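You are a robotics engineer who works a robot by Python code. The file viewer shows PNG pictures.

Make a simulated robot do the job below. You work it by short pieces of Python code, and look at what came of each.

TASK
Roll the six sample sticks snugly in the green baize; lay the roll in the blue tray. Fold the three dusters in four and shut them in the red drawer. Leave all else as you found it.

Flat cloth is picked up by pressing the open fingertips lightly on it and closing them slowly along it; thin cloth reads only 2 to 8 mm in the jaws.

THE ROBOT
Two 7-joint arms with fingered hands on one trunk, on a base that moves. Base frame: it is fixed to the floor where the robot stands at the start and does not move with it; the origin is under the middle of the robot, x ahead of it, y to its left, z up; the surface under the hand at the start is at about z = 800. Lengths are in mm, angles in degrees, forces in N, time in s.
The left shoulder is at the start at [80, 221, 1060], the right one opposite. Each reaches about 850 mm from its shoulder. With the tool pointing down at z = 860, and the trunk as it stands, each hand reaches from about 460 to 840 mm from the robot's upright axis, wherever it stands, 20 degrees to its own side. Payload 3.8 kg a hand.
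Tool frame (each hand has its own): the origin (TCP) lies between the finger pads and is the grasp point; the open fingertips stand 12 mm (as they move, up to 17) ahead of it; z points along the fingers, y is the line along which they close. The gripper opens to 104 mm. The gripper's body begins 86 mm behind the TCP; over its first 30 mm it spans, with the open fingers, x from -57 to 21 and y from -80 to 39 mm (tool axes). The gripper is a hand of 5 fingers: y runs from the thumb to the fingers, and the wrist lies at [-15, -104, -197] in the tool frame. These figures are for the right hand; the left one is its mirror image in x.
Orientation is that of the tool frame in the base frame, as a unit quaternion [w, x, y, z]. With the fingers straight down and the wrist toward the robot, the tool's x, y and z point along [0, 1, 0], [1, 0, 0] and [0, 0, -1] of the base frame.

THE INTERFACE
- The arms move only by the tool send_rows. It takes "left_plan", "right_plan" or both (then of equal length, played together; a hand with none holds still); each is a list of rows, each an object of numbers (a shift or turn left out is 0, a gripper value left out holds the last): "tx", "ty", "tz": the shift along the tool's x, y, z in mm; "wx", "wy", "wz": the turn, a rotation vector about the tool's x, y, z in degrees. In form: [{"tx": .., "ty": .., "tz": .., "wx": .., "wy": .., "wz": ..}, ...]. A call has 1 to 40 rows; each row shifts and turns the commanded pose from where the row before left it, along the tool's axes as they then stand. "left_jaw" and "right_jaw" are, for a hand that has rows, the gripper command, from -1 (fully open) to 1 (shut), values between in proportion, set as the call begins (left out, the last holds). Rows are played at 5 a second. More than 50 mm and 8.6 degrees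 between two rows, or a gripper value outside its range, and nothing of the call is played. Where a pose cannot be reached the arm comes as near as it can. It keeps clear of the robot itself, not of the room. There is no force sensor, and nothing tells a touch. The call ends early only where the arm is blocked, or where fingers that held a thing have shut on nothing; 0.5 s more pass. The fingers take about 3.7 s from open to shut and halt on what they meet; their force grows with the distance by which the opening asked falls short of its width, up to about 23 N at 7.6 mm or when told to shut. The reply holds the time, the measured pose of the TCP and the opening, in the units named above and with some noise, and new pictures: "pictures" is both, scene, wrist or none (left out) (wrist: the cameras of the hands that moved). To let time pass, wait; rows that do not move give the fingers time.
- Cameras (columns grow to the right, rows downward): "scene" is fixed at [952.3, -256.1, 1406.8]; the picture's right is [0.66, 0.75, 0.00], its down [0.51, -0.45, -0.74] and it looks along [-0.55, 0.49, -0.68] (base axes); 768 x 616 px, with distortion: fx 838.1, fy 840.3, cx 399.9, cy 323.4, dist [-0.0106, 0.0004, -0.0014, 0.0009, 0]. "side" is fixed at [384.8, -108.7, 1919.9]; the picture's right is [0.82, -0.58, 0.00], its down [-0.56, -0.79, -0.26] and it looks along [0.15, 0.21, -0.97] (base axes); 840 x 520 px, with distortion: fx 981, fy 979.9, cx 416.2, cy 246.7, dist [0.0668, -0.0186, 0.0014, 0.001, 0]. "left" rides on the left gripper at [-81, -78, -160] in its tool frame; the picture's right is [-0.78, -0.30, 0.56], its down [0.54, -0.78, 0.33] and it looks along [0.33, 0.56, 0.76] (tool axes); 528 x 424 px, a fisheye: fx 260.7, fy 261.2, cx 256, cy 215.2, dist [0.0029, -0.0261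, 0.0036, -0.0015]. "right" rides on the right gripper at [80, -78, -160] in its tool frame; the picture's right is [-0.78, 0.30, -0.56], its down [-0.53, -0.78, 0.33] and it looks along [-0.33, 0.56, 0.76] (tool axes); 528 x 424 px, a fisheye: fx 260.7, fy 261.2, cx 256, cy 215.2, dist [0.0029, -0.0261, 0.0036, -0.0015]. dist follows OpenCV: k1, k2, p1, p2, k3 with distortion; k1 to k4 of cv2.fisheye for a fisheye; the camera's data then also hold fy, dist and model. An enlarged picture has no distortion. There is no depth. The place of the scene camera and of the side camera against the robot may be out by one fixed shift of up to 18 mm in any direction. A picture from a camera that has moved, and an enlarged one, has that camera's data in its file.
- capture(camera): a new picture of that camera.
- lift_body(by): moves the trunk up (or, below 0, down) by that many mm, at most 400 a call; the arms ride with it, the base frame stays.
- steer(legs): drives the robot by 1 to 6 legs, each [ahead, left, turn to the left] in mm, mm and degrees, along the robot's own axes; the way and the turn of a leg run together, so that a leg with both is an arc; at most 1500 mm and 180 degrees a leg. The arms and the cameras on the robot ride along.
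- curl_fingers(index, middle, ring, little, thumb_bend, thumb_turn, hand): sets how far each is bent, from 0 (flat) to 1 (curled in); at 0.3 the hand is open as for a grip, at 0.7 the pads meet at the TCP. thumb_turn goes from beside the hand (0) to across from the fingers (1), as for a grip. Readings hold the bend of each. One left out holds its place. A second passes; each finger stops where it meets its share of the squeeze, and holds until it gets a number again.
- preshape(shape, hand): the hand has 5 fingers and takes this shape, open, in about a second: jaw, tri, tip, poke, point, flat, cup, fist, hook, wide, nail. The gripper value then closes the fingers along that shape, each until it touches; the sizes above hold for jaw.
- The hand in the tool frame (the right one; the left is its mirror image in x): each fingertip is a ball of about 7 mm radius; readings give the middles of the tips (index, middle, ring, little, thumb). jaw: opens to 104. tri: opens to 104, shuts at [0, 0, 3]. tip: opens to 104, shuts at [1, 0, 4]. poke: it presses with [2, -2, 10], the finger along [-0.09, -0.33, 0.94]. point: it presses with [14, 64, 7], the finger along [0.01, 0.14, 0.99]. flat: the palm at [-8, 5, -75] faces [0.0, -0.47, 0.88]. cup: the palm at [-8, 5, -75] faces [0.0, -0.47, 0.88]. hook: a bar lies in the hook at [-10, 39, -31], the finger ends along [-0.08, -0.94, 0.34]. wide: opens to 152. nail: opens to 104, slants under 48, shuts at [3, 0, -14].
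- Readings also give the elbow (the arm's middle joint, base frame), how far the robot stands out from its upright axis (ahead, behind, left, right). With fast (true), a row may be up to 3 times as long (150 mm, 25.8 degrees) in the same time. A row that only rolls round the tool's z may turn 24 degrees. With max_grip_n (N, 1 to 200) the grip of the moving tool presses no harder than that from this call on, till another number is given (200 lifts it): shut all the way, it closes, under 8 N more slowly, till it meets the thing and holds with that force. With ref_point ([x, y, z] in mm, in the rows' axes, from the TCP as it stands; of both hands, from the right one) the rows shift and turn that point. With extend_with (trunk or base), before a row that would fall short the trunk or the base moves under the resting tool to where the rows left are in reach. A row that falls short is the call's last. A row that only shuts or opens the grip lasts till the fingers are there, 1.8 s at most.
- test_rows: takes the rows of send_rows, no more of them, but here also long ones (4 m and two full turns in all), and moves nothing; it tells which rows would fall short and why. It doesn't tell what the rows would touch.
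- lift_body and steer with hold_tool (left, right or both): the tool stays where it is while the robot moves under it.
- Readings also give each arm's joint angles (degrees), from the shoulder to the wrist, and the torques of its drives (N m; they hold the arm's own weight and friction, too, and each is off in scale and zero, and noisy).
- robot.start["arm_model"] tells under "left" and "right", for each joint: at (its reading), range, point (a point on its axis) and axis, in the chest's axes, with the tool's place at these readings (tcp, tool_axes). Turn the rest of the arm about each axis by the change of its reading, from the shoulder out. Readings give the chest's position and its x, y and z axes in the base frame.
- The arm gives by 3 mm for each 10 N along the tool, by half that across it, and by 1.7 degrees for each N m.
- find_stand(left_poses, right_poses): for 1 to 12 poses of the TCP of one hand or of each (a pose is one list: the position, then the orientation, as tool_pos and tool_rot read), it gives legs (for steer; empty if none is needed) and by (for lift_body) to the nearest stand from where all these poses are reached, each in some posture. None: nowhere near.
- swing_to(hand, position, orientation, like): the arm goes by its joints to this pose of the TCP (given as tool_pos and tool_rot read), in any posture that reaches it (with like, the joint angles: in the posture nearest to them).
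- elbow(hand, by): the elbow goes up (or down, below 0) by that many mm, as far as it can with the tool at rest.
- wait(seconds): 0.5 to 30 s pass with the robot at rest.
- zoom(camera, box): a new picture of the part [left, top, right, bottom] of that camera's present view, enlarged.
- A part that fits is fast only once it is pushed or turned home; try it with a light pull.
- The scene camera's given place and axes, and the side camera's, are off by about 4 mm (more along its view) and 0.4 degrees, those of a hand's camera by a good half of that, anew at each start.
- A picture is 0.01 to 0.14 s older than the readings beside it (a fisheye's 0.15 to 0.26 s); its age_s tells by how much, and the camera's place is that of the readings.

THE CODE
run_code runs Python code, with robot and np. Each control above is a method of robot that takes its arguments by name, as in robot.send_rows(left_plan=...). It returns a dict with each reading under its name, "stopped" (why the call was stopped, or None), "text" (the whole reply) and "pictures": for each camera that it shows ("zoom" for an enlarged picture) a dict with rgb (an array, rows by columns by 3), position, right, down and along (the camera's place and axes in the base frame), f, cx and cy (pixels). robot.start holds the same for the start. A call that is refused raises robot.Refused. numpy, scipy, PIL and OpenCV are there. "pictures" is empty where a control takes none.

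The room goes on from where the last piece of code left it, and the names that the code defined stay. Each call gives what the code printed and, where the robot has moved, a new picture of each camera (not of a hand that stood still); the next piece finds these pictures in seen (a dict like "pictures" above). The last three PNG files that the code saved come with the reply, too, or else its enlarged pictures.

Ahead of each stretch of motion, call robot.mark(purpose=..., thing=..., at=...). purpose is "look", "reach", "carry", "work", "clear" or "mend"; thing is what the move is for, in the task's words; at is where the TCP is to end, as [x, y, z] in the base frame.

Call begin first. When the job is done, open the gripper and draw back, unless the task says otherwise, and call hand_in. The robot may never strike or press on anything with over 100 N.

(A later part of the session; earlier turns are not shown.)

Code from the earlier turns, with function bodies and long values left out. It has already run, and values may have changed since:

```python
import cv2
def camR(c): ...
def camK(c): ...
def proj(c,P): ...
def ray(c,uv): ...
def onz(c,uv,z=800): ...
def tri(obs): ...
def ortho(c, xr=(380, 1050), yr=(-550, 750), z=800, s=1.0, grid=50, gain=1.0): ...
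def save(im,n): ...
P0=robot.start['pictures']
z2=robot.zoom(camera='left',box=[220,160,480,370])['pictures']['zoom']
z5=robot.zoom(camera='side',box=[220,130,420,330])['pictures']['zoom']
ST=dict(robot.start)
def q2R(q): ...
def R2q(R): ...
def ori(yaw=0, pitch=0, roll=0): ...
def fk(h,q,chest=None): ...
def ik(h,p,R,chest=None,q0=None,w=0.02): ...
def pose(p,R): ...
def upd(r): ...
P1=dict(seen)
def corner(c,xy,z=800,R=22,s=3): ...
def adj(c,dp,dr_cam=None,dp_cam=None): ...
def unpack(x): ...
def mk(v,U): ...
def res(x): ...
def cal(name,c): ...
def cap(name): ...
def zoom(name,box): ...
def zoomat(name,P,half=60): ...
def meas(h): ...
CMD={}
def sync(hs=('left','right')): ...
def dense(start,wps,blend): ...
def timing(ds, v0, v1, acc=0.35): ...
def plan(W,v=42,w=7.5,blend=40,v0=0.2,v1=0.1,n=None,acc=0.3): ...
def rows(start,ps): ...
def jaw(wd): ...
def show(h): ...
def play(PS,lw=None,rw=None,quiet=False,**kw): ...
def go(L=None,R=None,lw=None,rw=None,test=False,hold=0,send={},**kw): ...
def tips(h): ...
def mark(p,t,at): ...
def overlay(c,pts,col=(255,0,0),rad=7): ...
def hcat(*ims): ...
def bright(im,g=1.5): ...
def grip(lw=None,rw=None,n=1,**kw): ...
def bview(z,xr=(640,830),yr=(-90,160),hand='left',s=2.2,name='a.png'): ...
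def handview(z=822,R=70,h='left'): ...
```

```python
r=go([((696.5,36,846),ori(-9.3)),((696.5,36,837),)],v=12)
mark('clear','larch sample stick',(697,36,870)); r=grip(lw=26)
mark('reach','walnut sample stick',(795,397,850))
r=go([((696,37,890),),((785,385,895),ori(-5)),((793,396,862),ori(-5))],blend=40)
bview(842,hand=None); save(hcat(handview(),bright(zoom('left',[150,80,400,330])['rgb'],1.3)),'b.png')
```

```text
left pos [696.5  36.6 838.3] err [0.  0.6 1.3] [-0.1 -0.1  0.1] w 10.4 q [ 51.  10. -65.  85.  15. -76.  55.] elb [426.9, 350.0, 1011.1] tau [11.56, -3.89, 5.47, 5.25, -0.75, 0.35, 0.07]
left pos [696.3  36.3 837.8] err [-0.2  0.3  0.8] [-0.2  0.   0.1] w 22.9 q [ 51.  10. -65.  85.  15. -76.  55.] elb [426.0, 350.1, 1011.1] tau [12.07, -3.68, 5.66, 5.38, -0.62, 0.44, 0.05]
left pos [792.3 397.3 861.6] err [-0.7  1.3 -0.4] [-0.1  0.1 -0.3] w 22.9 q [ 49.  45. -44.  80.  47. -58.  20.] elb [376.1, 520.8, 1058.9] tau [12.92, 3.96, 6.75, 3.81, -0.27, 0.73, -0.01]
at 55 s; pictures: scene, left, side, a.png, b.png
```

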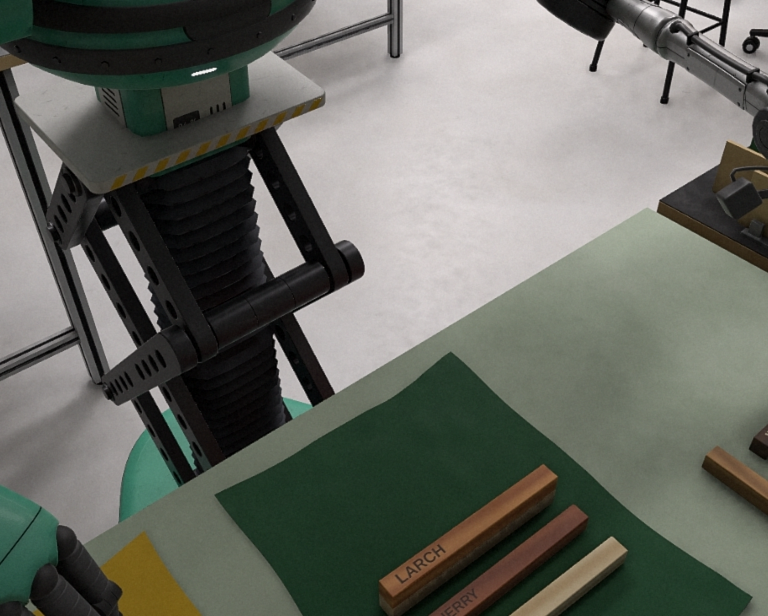

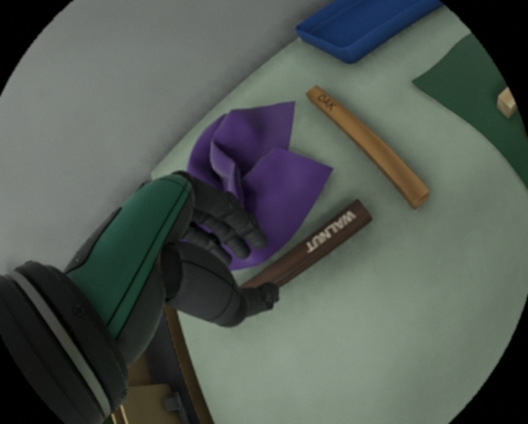

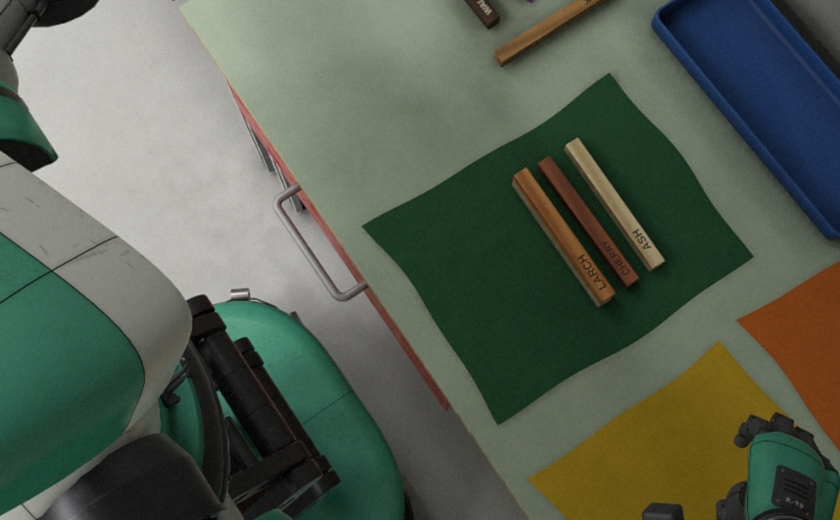

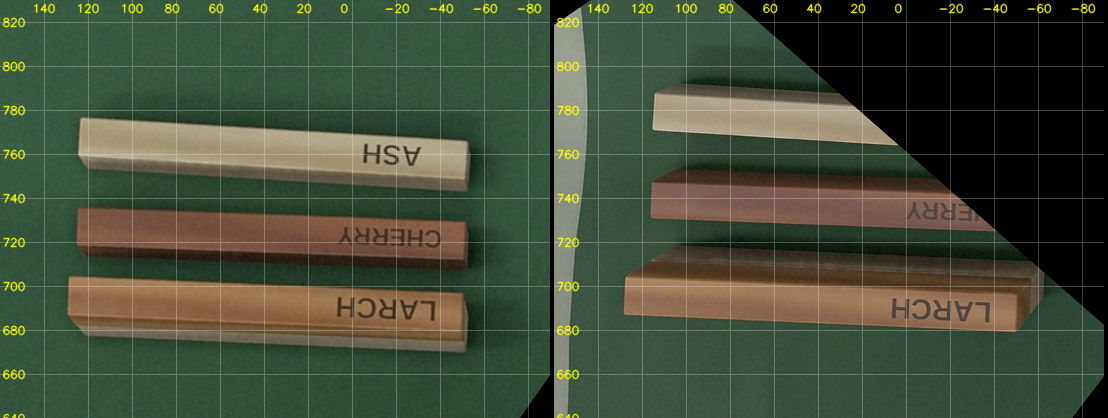

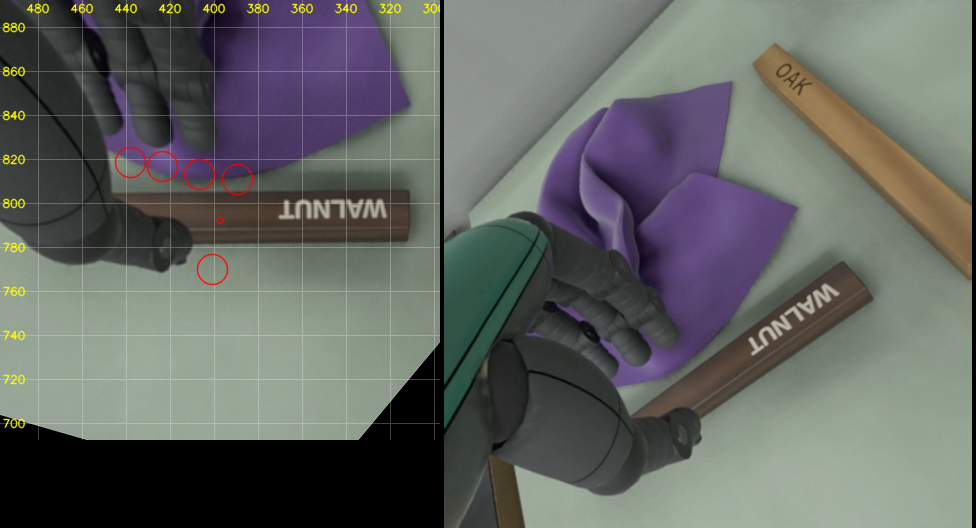

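```python
r=go([((798,397,840),),((798,397,819.5),)],lw=27,v=15,send=dict(quiet=True)); r=grip(lw=0)
mark('carry','walnut sample stick',(734,35,838))
r=go([((790,394,870),),((738,48,895),ori(-8)),((734,35,862),ori(-8))],blend=30)
bview(ST['left_tool_pos'][2]+4)
```

```text
left pos [797.8 397.6 818.5] err [-0.2  0.6 -1. ] [-0.1  0.1 -0.1] w 12.2 q [ 47.  42. -45.  74.  45. -52.  18.] elb [378.9, 507.0, 1045.8] tau [13.01, 4.23, 6.88, 4.3, -0.17, 0.69, 0.05]
left pos [734.1  35.7 862.6] err [0.1 0.7 0.6] [-0.3  0.  -0.1] w 11.9 q [ 55.   6. -62.  78.  18. -75.  52.] elb [442.0, 333.0, 1028.0] tau [13.16, -3.37, 5.76, 5.65, -0.62, 0.49, 0.04]
at 61 s; pictures: scene, left, side, a.png
```

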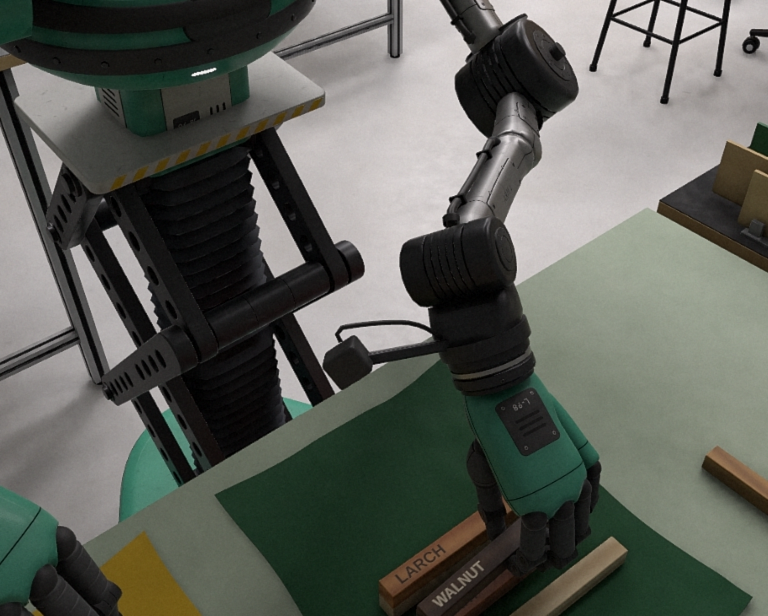

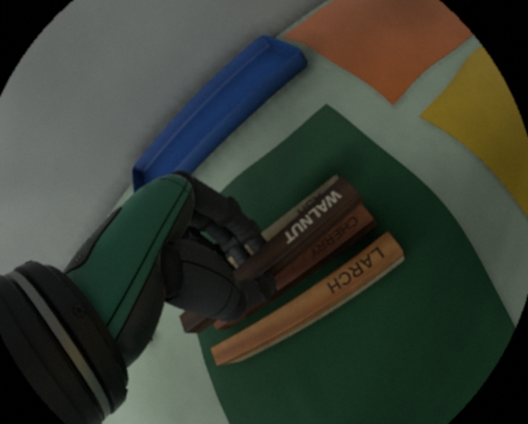

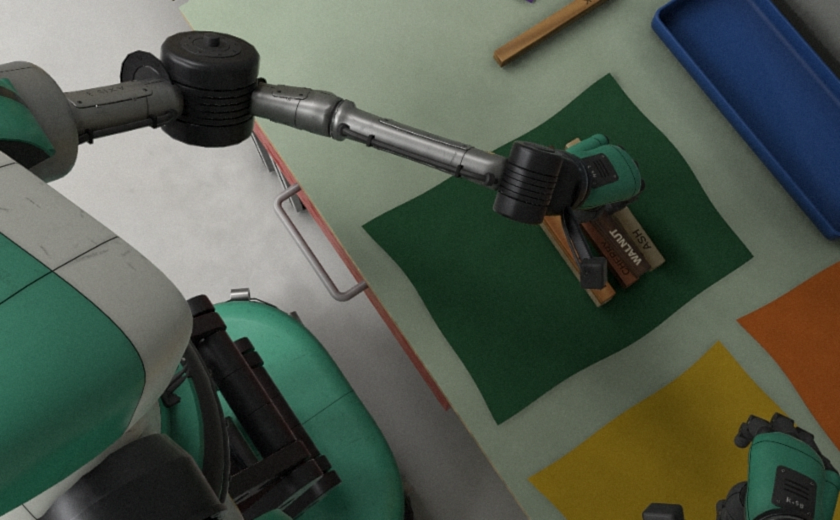

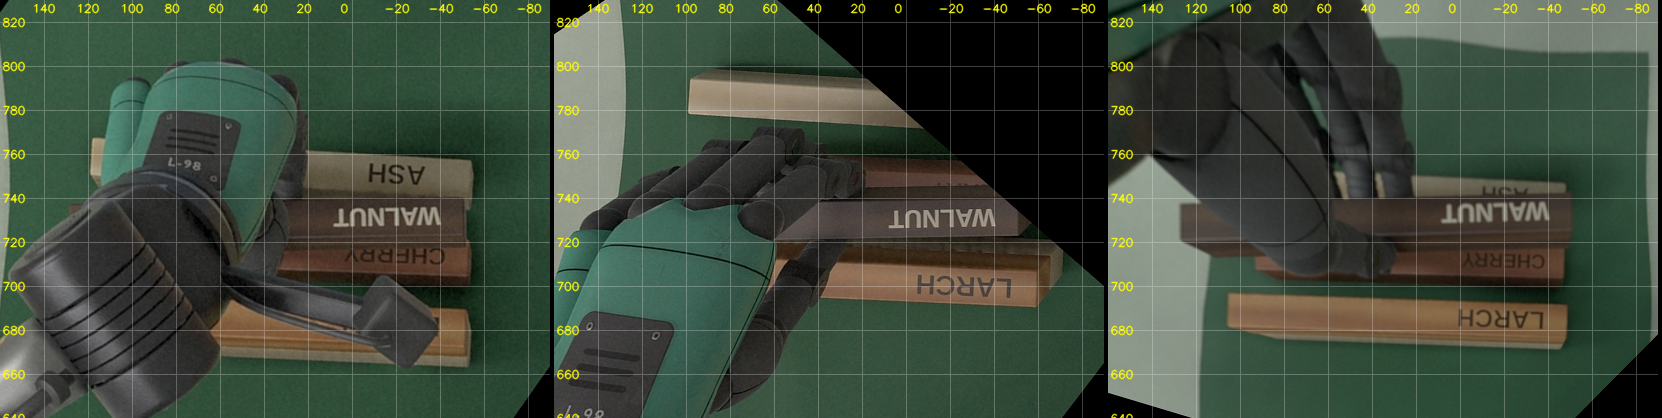

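```python
r=go([((733.7,35,852),ori(-11)),((733.7,35,837.5),)],v=12)
mark('clear','walnut sample stick',(734,35,870)); r=grip(lw=24)
mark('reach','oak sample stick',(863,266,850))
r=go([((734,36,885),),((770,230,895),ori(-80))],blend=30,w=8.2,v1=0.3)
bview(842,hand=None)
cp=np.array(ST['chest position']); cA=ST['chest axes']
for dx in(0,30,50,70):
    for nm,h,p,R in[('oak0','left',(863,266,819),ori(-96)),('oak10','left',(863,266,819),ori(-96,0,10)),('oak15','left',(863,266,819),ori(-96,0,15)),('far','left',(865,125,819),ori(-15)),('far','right',(860,-50,819),ori(15)),('near','right',(520,-45,819),ori(15)),('near','left',(525,135,819),ori(-15))]:
        q,e,el=ik(h,np.array(p),R,(cp+[dx,0,0],cA)); print(dx,h,nm,round(e,1),q.round(0),el.round(0))
print(ori(-96,0,15).apply([0,0,1]))
```

```text
left pos [733.6  36.1 837.9] err [-0.1  1.1  0.4] [-0.3  0.   0.2] w 11.6 q [ 54.   6. -63.  76.  18. -71.  49.] elb [436.1, 334.8, 1021.0] tau [13.27, -3.17, 5.83, 5.9, -0.62, 0.5, 0.05]
left pos [733.8  36.2 838.3] err [0.1 1.2 0.8] [-0.3  0.   0.2] w 22.3 q [ 54.   6. -63.  76.  18. -71.  49.] elb [437.0, 334.9, 1021.1] tau [13.15, -4.09, 5.58, 5.41, -0.53, 0.45, 0.06]
left pos [769.9 231.2 895. ] err [-0.1  1.2  0. ] [-0.1  0.3 -0. ] w 22.9 q [ 64.  25. -49.  58.  85. -76. -61.] elb [452.0, 433.0, 1080.2] tau [15.61, 0.62, 5.79, 4.34, 0.69, 0.28, 0.02]
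0 left oak0 57.7 [  75.    8.  -51.   11.   88.  -71. -103.] [ 489.  344. 1122.]
0 left oak10 36.2 [  74.    8.  -48.   11.   88.  -67. -110.] [ 487.  346. 1118.]
0 left oak15 25.9 [  74.    8.  -47.   11.   88.  -66. -114.] [ 487.  347. 1116.]
0 left far 0.0 [ 68.  -1. -60.  31.  40. -45.  18.] [ 474.  297. 1085.]
0 right far 0.0 [ 53.   9. -26.  49.  27. -55.  -4.] [ 439. -148. 1031.]
0 right near 0.0 [-14.  30. -16. 136.  11. -71.  18.] [ 145. -252.  951.]
0 left near 0.0 [  4.  22. -43. 128.  -5. -81.  34.] [225. 419. 924.]
30 left oak0 38.1 [  75.    8.  -50.   11.   87.  -75. -103.] [ 518.  345. 1120.]
30 left oak10 16.4 [  74.    8.  -47.   11.   87.  -71. -110.] [ 517.  348. 1117.]
30 left oak15 6.0 [  73.    9.  -46.   11.   88.  -70. -114.] [ 516.  350. 1114.]
30 left far 0.0 [ 59.   5. -52.  51.  29. -54.  23.] [ 485.  332. 1046.]
30 right far 0.0 [ 46.  13. -25.  62.  25. -60.   0.] [ 442. -165. 1003.]
30 right near 0.0 [-22.  30. -14. 141.   8. -69.  18.] [ 143. -251.  961.]
30 left near 0.0 [ -0.  24. -45. 132.  -9. -81.  36.] [234. 427. 927.]
50 left oak0 25.1 [  74.    8.  -49.   11.   86.  -77. -103.] [ 537.  346. 1119.]
50 left oak10 3.4 [  73.    9.  -47.   11.   87.  -74. -110.] [ 536.  350. 1115.]
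50 left oak15 0.0 [  65.   17.  -47.   32.   87.  -71. -103.] [ 516.  393. 1080.]
50 left far 0.0 [ 54.   8. -49.  59.  24. -58.  25.] [ 491.  344. 1027.]
50 right far 0.0 [ 41.  14. -25.  70.  25. -62.   2.] [ 446. -175.  990.]
50 right near 6.4 [-25.  31. -14. 142.   7. -68.  19.] [ 151. -257.  969.]
50 left near 0.0 [ -2.  25. -47. 135. -11. -81.  38.] [243. 435. 930.]
70 left oak0 12.3 [  74.    8.  -49.   11.   86.  -80. -103.] [ 557.  347. 1117.]
70 left oak10 0.0 [ 64.  19. -48.  35.  87. -74. -98.] [ 532.  400. 1077.]
70 left oak15 0.0 [ 60.  23. -47.  46.  87. -70. -97.] [ 516.  424. 1061.]
70 left far 0.0 [ 50.   9. -47.  67.  21. -61.  26.] [ 497.  354. 1011.]
70 right far 0.0 [ 37.  16. -24.  77.  24. -64.   4.] [ 449. -184.  979.]
70 right near 18.8 [-27.  34. -15. 142.   7. -66.  22.] [ 167. -269.  979.]
70 left near 0.0 [ -4.  27. -49. 137. -14. -81.  40.] [254. 444. 934.]
[ 0.3 -0.  -1. ]
at 66 s; pictures: scene, left, side, a.png
```

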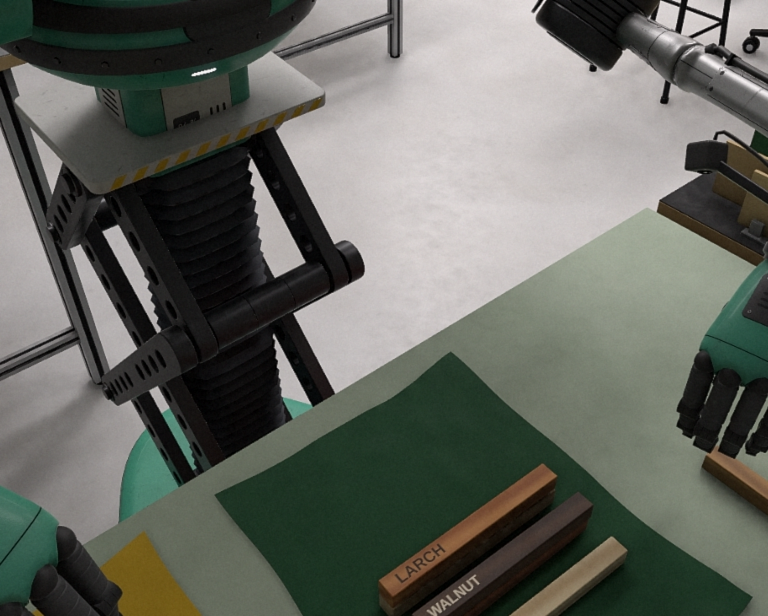

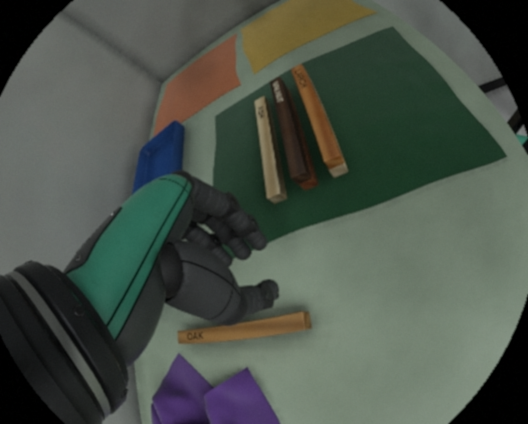

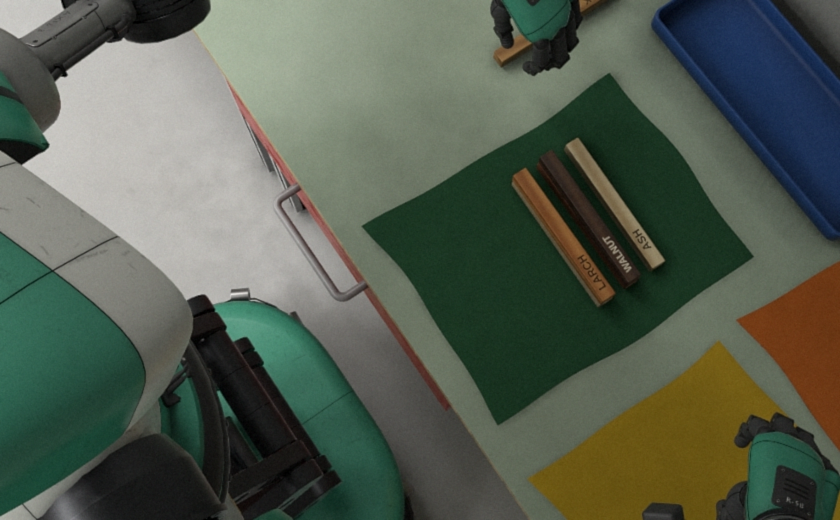

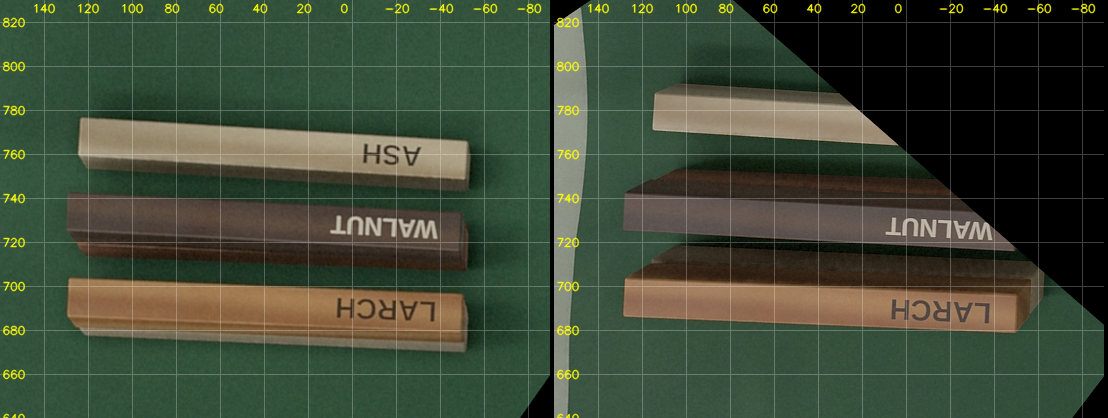

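```python
sc=cap('scene'); sd=cap('side')
print('scissor',tri([(sc,(350,260)),(sd,(198,308))]),'platform',tri([(sc,(322,92)),(sd,(150,330))]))
c5=cal('side',z5); c2=cal('left',z2)
print('handle L',tri([(c5,(306,190)),(c2,(116,250))]),'R',tri([(c5,(477,436)),(c2,(218,204))]))
print('via l1',tri([(c5,(306,190)),(cal('left',P1['left']),(402,342))]),tri([(c5,(477,436)),(cal('left',P1['left']),(464,309))]))
for z in(650,680,710): print(z,onz(c5,[(306,190),(477,436)],z).round(0).tolist(),onz(c2,[(116,250),(218,204)],z).round(0).tolist())
```

```text
scissor (array([298. , 225. , 783.1]), [1.0, 1.0]) platform (array([ 274.6,  189.1, 1000.2]), [23.4, 23.4])
handle L (array([448.8, 307.4, 710.3]), [1.8, 1.8]) R (array([449.5, 156.6, 686. ]), [0.5, 0.5])
via l1 (array([453.1, 307.7, 697.7]), [4.1, 4.1]) (array([447.4, 153. , 706.6]), [1.4, 1.4])
650 [[452.0, 326.0, 650.0], [452.0, 165.0, 650.0]] [[464.0, 330.0, 650.0], [457.0, 157.0, 650.0]]
680 [[451.0, 316.0, 680.0], [450.0, 158.0, 680.0]] [[456.0, 320.0, 680.0], [450.0, 156.0, 680.0]]
710 [[449.0, 306.0, 710.0], [448.0, 152.0, 710.0]] [[449.0, 309.0, 710.0], [444.0, 156.0, 710.0]]
at 66 s; pictures: none, as the robot has not moved
```

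```python
def drive(legs,**kw):
    r=upd(robot.steer(legs=legs,**kw)); sync(); print('base',ST['robot x, y, heading'],'chest',ST['chest position'],ST['stands out'],[ (h,CMD[h][0]) for h in CMD]); return r
r=drive([[75,0,0]])
Lw=[((860,262,880),ori(-96,0,10)),((862,266,845),ori(-96,0,10))]
t=go(Lw+[((862,266,819),)],test=True)
if 'short' not in t: r=go(Lw,lw=31,blend=20)
save(hcat(handview(),bright(zoom('left',[150,130,400,380])['rgb'],1.3)),'b.png')
```

```text
base [248.9, 107.0, -0.5] chest [238.6, 108.0, 1206.8] [660.0, 390.0, 400.0, 540.0] [('left', array([842.9, 230.1, 896.3])), ('right', array([ 714.4, -260.2,  980.3]))]
7 every row is in reach
left fingertips at the last pose, as now bent (base frame): [[856.0, 248.0, 813.0], [872.0, 246.0, 816.0], [887.0, 244.0, 823.0], [901.0, 241.0, 838.0], [866.0, 286.0, 815.0]]
left pos [862.8 265.6 843.9] err [ 0.8 -0.4 -1.1] [-0.3  0.4 -0.1] w 28.4 q [ 64.  22. -48.  43.  87. -77. -93.] elb [531.0, 417.0, 1076.1] tau [15.14, 1.48, 4.61, 4.75, 0.62, 0.23, 0.11]
at 69 s; pictures: scene, right, left, side, b.png
```

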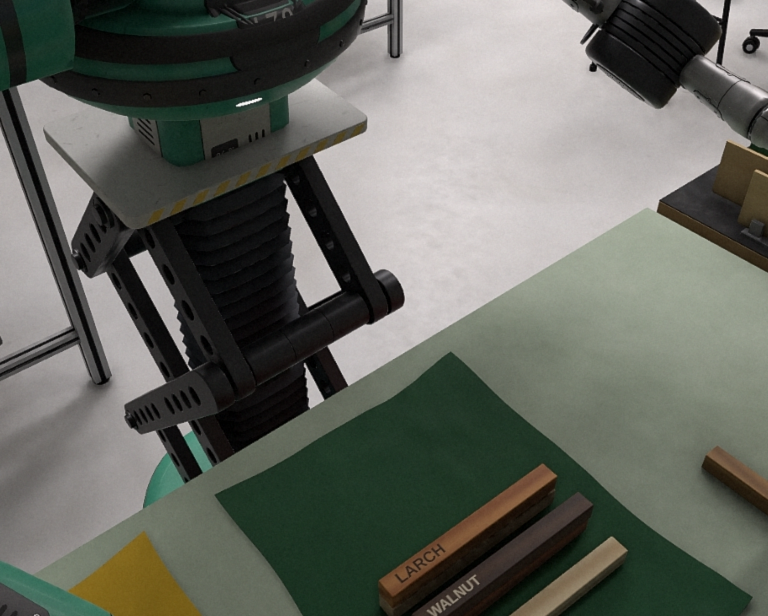

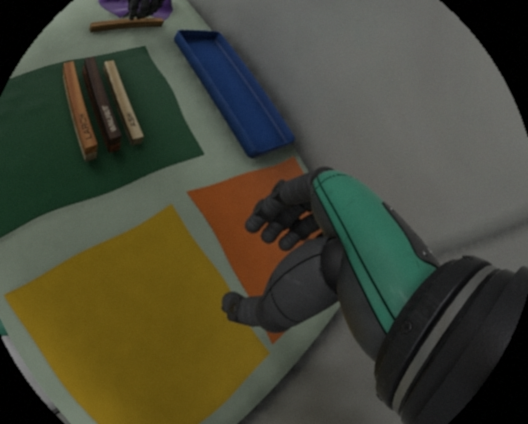

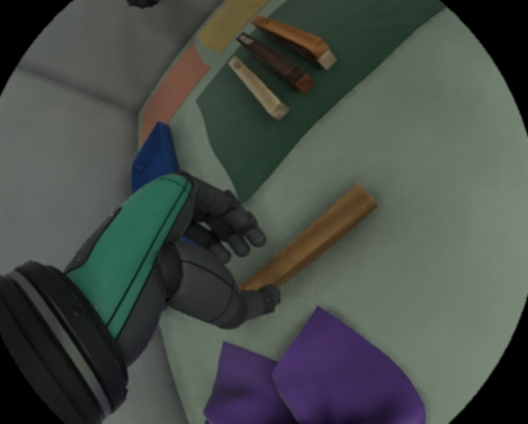

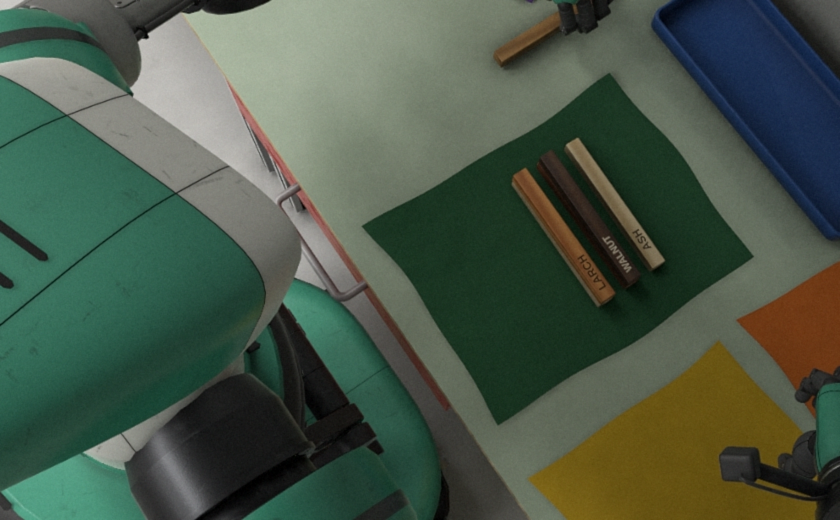

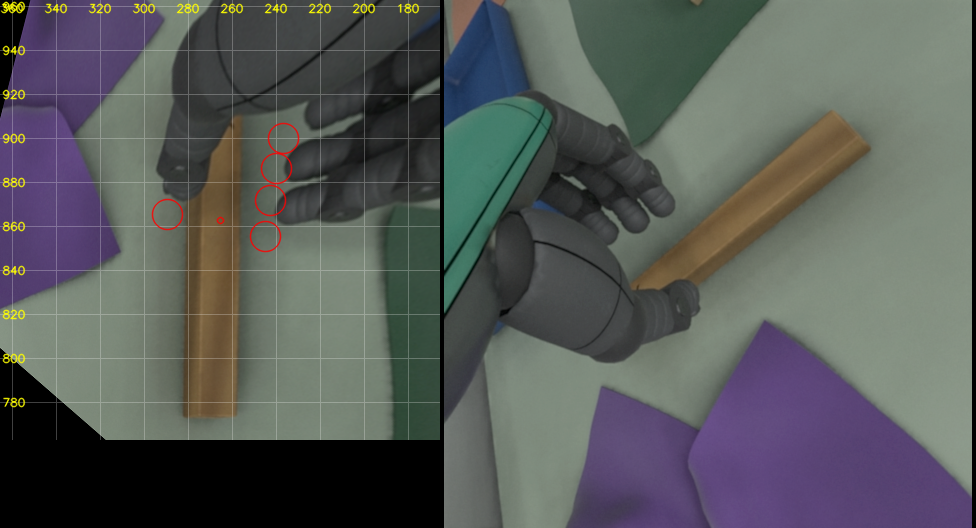

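```python
r=go([((860.5,263.5,820),)],v=15,send=dict(quiet=True)); r=grip(lw=0)
mark('carry','oak sample stick',(772,34,838))
r=go([((855,262,880),),((776,48,895),ori(-9,0,10)),((772,34,862),ori(-9,0,10))],blend=35,w=8.2)
bview(ST['left_tool_pos'][2]+4)
```

```text
left pos [861.5 263.7 819.4] err [ 1.   0.2 -0.6] [-0.1  0.4 -0.1] w 11.3 q [ 63.  20. -47.  39.  87. -75. -96.] elb [530.9, 407.0, 1070.9] tau [15.52, 1.08, 4.38, 4.38, 0.7, 0.03, 0.13]
left pos [773.2  33.7 861. ] err [ 1.2 -0.3 -1. ] [-0.1  0.1 -0. ] w 11.6 q [ 52.   3. -64.  82.   9. -86.  50.] elb [507.0, 315.2, 1015.8] tau [12.05, -3.91, 5.55, 5.79, -0.71, 0.36, 0.02]
at 76 s; pictures: scene, left, side, a.png
```

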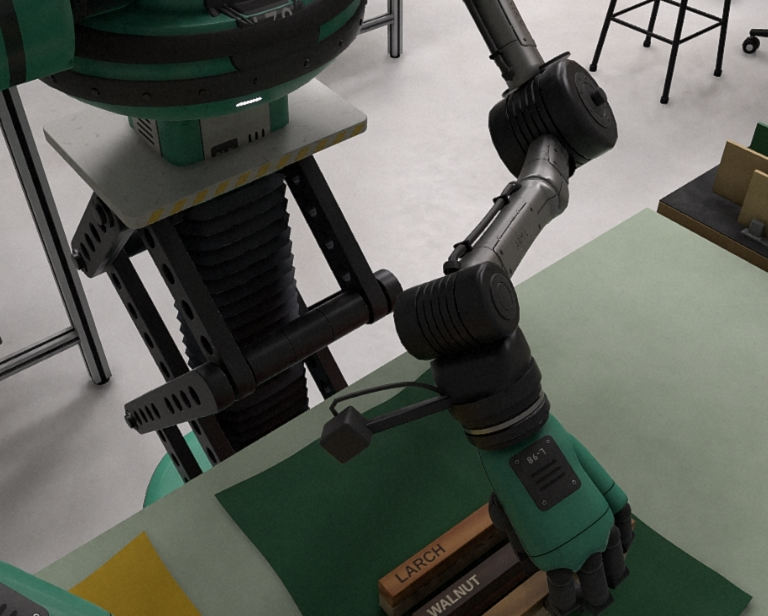

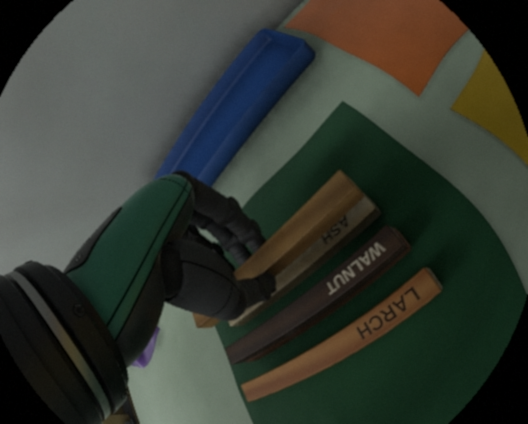

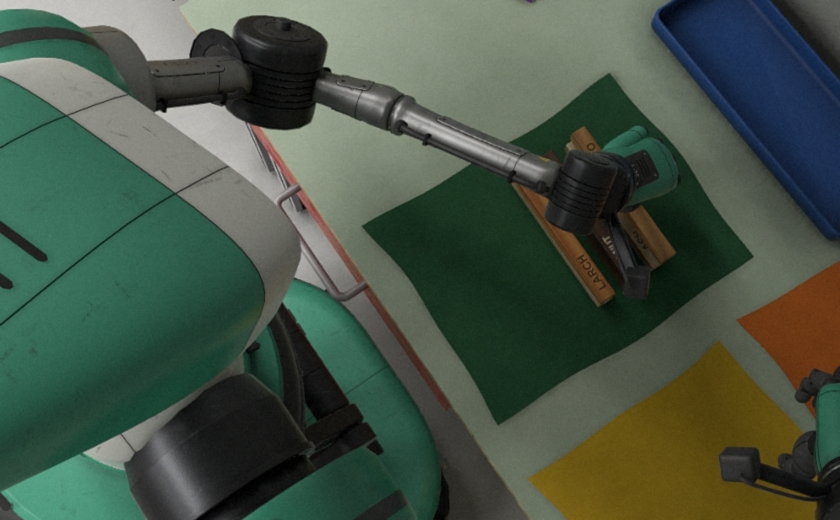

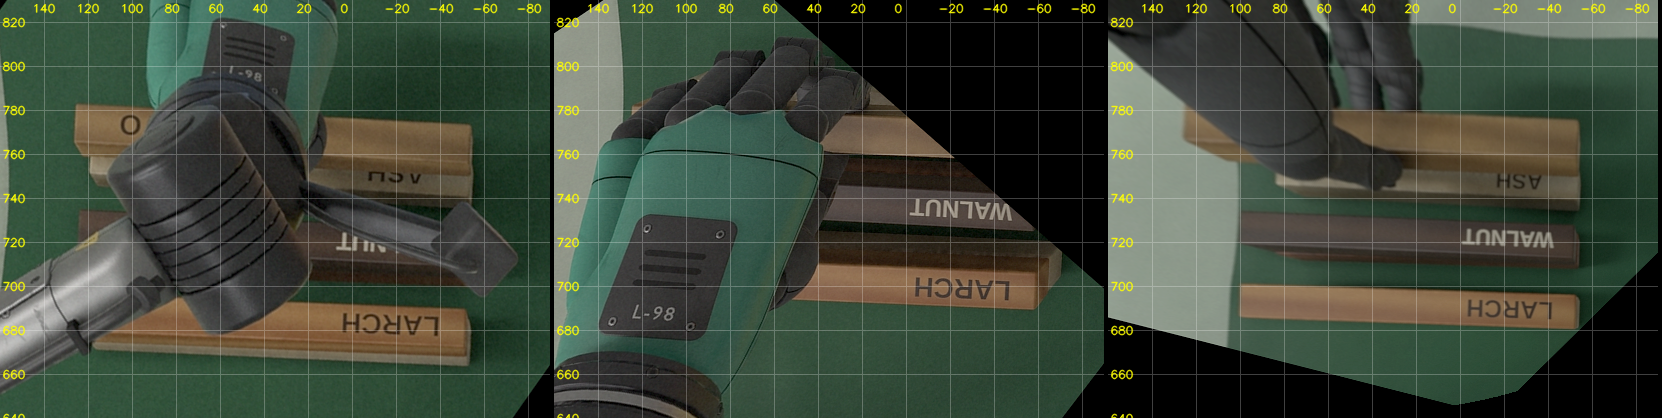

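```python
r=go([((771.5,36,852),),((771.5,36,839),)],v=12)
mark('clear','oak sample stick',(772,36,870)); r=grip(lw=24)
def handplane(c,p,R,x0=0,s=4):
    # picture resampled on the tool's y-z plane
    ys=np.arange(-100,100,1/s); zs=np.arange(-130,25,1/s); Y,Z=np.meshgrid(ys,zs)
    P=p+R.apply(np.stack([np.full_like(Y,x0),Y,Z],-1).reshape(-1,3)); uv=proj(c,P).reshape(Y.shape+(2,)).astype(np.float32)
    im=bright(cv2.remap(np.ascontiguousarray(c['rgb']),uv[...,0],uv[...,1],cv2.INTER_CUBIC),1.6)
    for y in range(-100,100,20): cv2.line(im,((y+100)*s,0),((y+100)*s,im.shape[0]),(255,255,0),1); cv2.putText(im,str(y),((y+100)*s+2,12),0,0.4,(255,0,0),1)
    for z in range(-120,25,20): cv2.line(im,(0,(z+130)*s),(im.shape[1],(z+130)*s),(255,255,0),1); cv2.putText(im,str(z),(2,(z+130)*s-2),0,0.4,(255,0,0),1)
    return im
s0=robot.start; p=np.array(s0['left_tool_pos']); R=q2R(s0['left_tool_rot'])
save(hcat(handplane(cal('scene',P0['scene']),p+[-4,1,1.5],R),handplane(cal('left',P0['left']),p,R)),'a.png')
```

```text
left pos [773.   35.9 838.4] err [ 1.5 -0.1 -0.6] [ 0.   0.2 -0. ] w 11.6 q [ 51.   3. -65.  80.   8. -83.  50.] elb [501.1, 316.1, 1009.1] tau [11.85, -5.18, 5.0, 5.69, -0.85, 0.35, 0.1]
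left pos [772.7  35.5 838.5] err [ 1.2 -0.5 -0.5] [-0.1  0.1 -0. ] w 22.3 q [ 51.   3. -65.  80.   8. -83.  50.] elb [501.1, 316.1, 1009.1] tau [12.28, -4.54, 5.23, 5.26, -0.69, 0.3, 0.06]
at 79 s; pictures: scene, left, side, a.png
```

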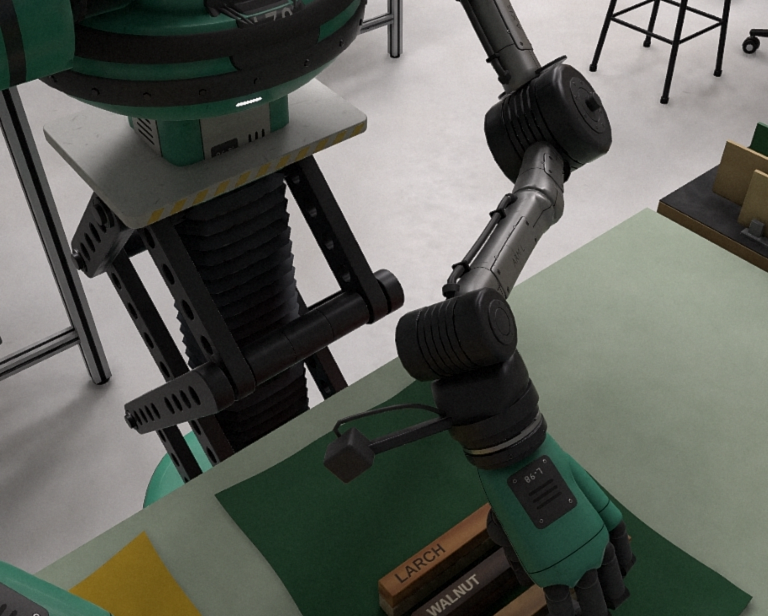

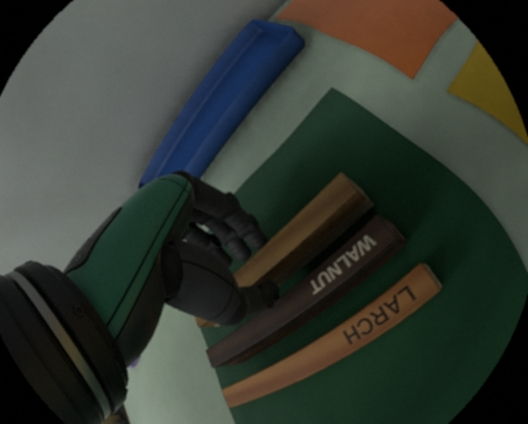

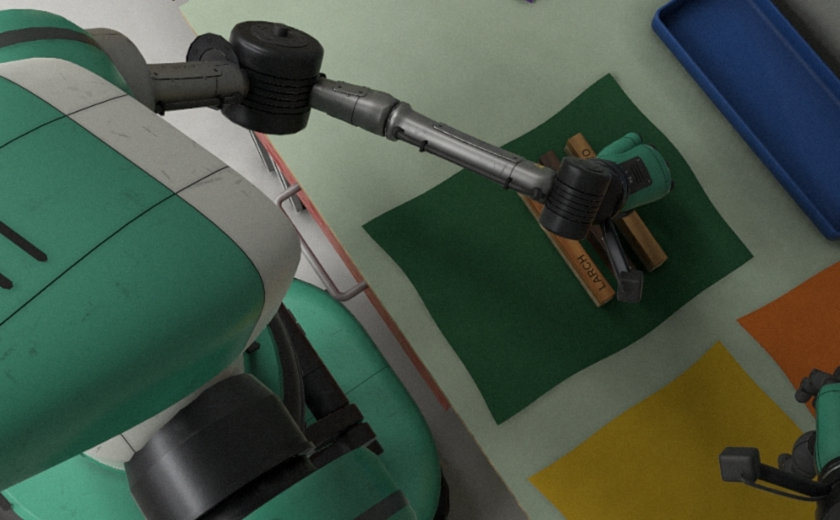

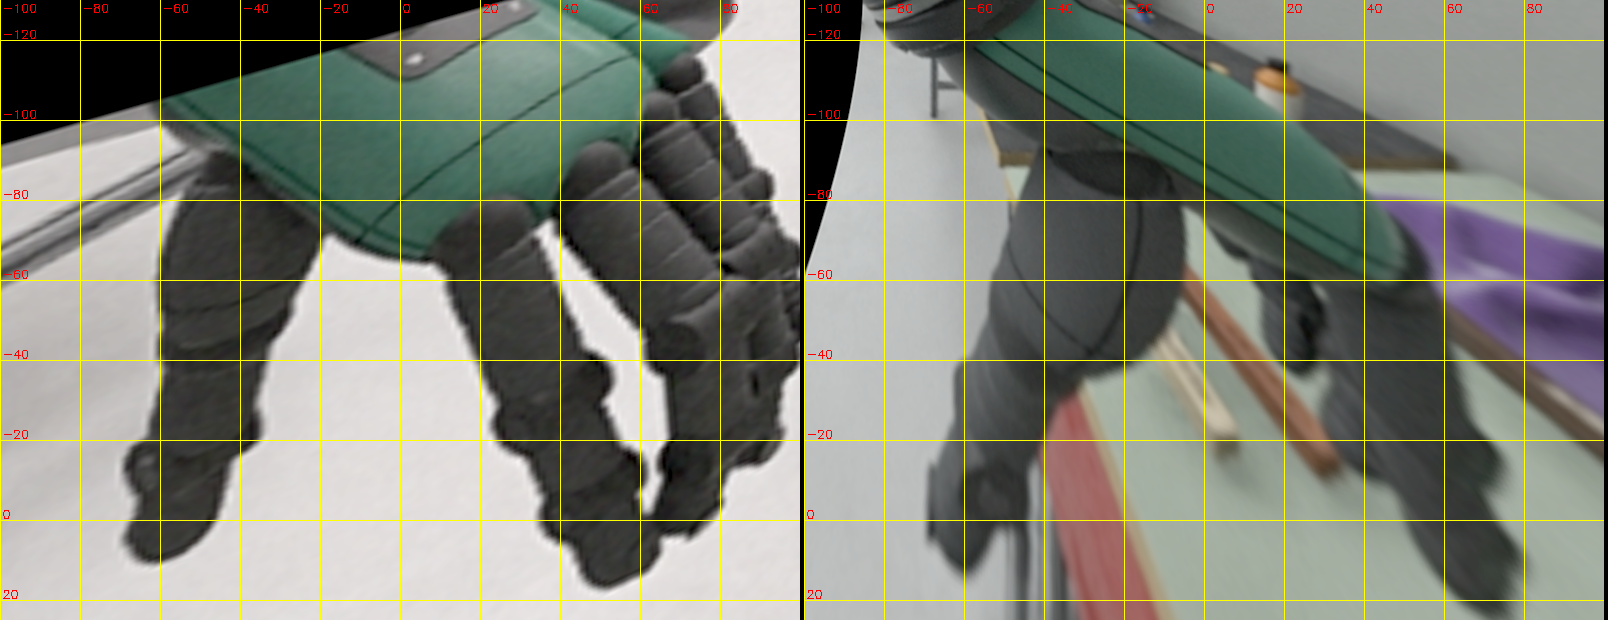

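```python
def tcp_for(F,R,off): return np.array(F,float)-R.apply(off)
CMD['left']=(CMD['left'][0]+[1.2,-0.3,-0.6],CMD['left'][1])
Rp=ori(-2.8,-24); FO=(0,49,3.5)
w1=[((773,36,880),),(tcp_for((790,31,880),Rp,FO),Rp)]
w2=[(tcp_for((795,31,850),Rp,FO),Rp),(tcp_for((795,31,817.5),Rp,FO),Rp)]
w3=[(tcp_for((767,31,817.5),Rp,FO),Rp)]
t=go(w1+w2+w3,test=True,blend=10)
if 'short' not in t:
    mark('reach','sample sticks',w2[-1][0])
    r=go(w1[:1],v=25,v1=0.3,send=dict(quiet=True))
    r=go(w1[1:],lw=84,n=9,v0=0.3)
    print(tips('left')); bview(842)
```

```text
9 every row is in reach
left fingertips at the last pose, as now bent (base frame): [[739.0, 27.0, 829.0], [740.0, 44.0, 829.0], [742.0, 60.0, 833.0], [749.0, 75.0, 843.0], [703.0, 34.0, 847.0]]
left pos [746.6  33.8 902.7] err [-0.1  0.7 -0.4] [ 0.  -0.2 -0.3] w 86.1 q [ 60.  -1. -55.  72.  34. -98.  50.] elb [531.1, 300.0, 1052.8] tau [13.46, -3.46, 5.38, 5.45, -0.3, 0.13, 0.05]
[[789.4  24.9 878.7]
 [790.3  42.2 879. ]
 [793.3  58.9 883.2]
 [799.4  73.8 896.7]
 [700.1  36.3 920.5]]
at 82 s; pictures: scene, left, side, a.png
```

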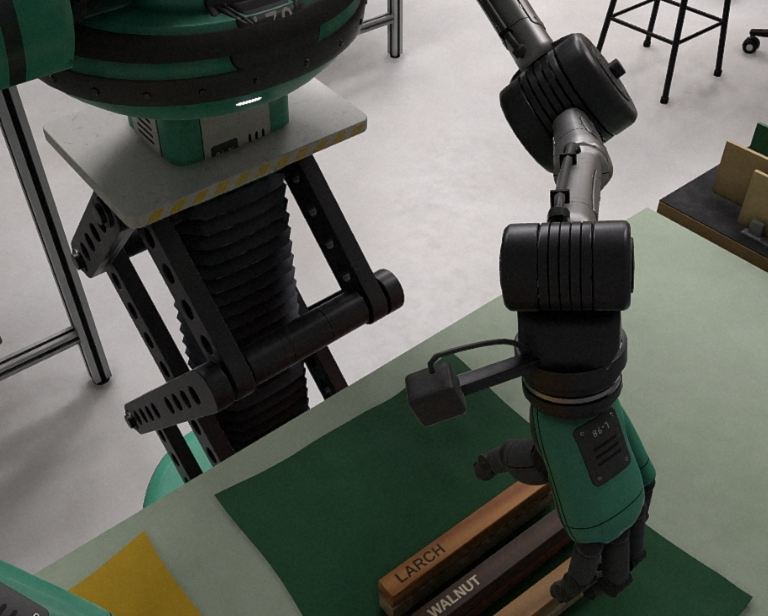

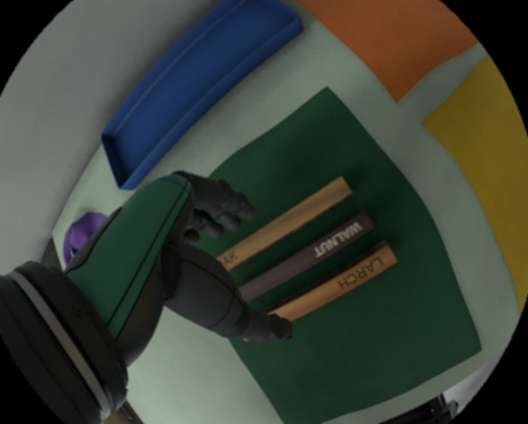

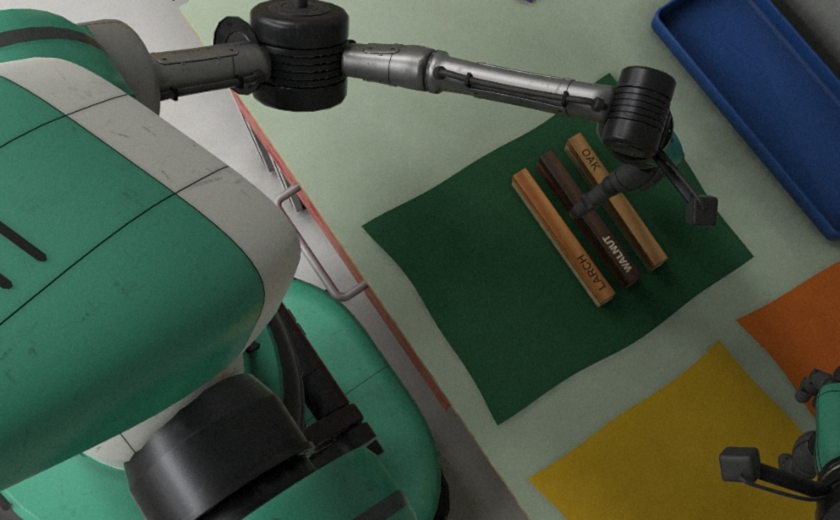

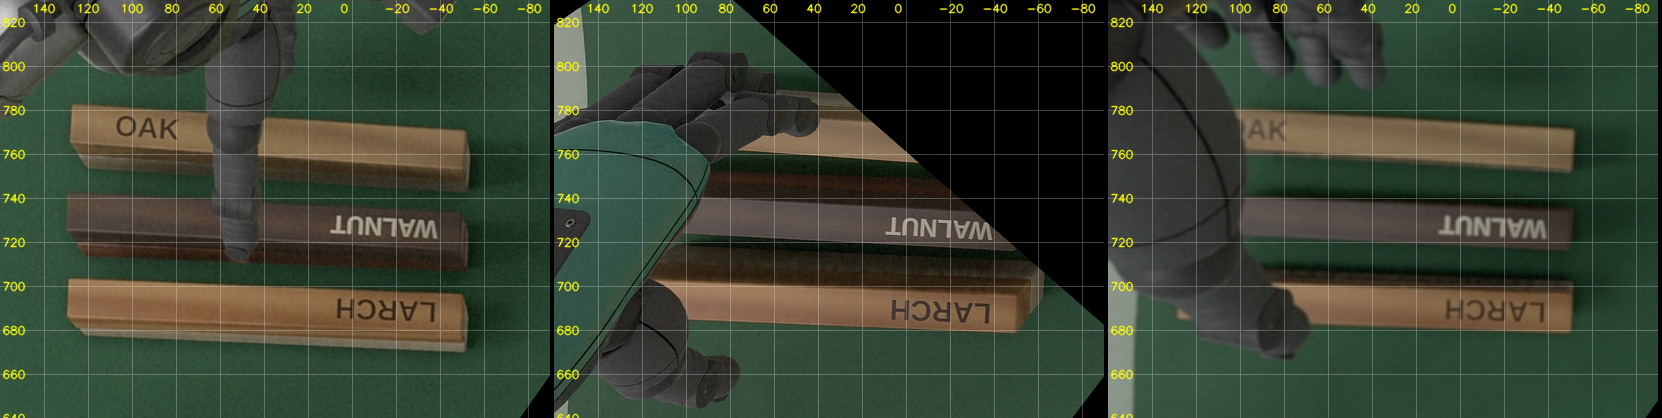

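```python
r=go([(tcp_for((795,31,855),Rp,FO),Rp),(tcp_for((795,31,818.5),Rp,FO),Rp)],v=22,blend=10)
mark('work','sample sticks',tcp_for((765,31,818.5),Rp,FO))
r=go([(tcp_for((765.5,32,818.5),Rp,FO),Rp)],v=5)
print(tips('left')); bview(842)
```

```text
left pos [751.5  32.9 841.2] err [-0.2 -0.2 -0.4] [ 0.1 -0.   0.2] w 86.1 q [ 58.  -1. -58.  66.  33. -90.  49.] elb [521.9, 297.1, 1039.1] tau [13.62, -3.77, 5.18, 5.57, -0.31, 0.24, 0.06]
left pos [722.   34.7 841.2] err [-0.2  0.6 -0.4] [ 0.1 -0.2  0.1] w 86.1 q [ 54.   2. -59.  75.  32. -93.  53.] elb [512.0, 313.1, 1023.0] tau [12.37, -3.82, 5.07, 5.51, -0.17, 0.1, 0.01]
[[764.8  26.1 817.2]
 [765.7  43.4 817.5]
 [768.5  60.2 821.8]
 [774.5  75.1 835.3]
 [675.4  36.8 858.9]]
at 86 s; pictures: scene, left, side, a.png
```

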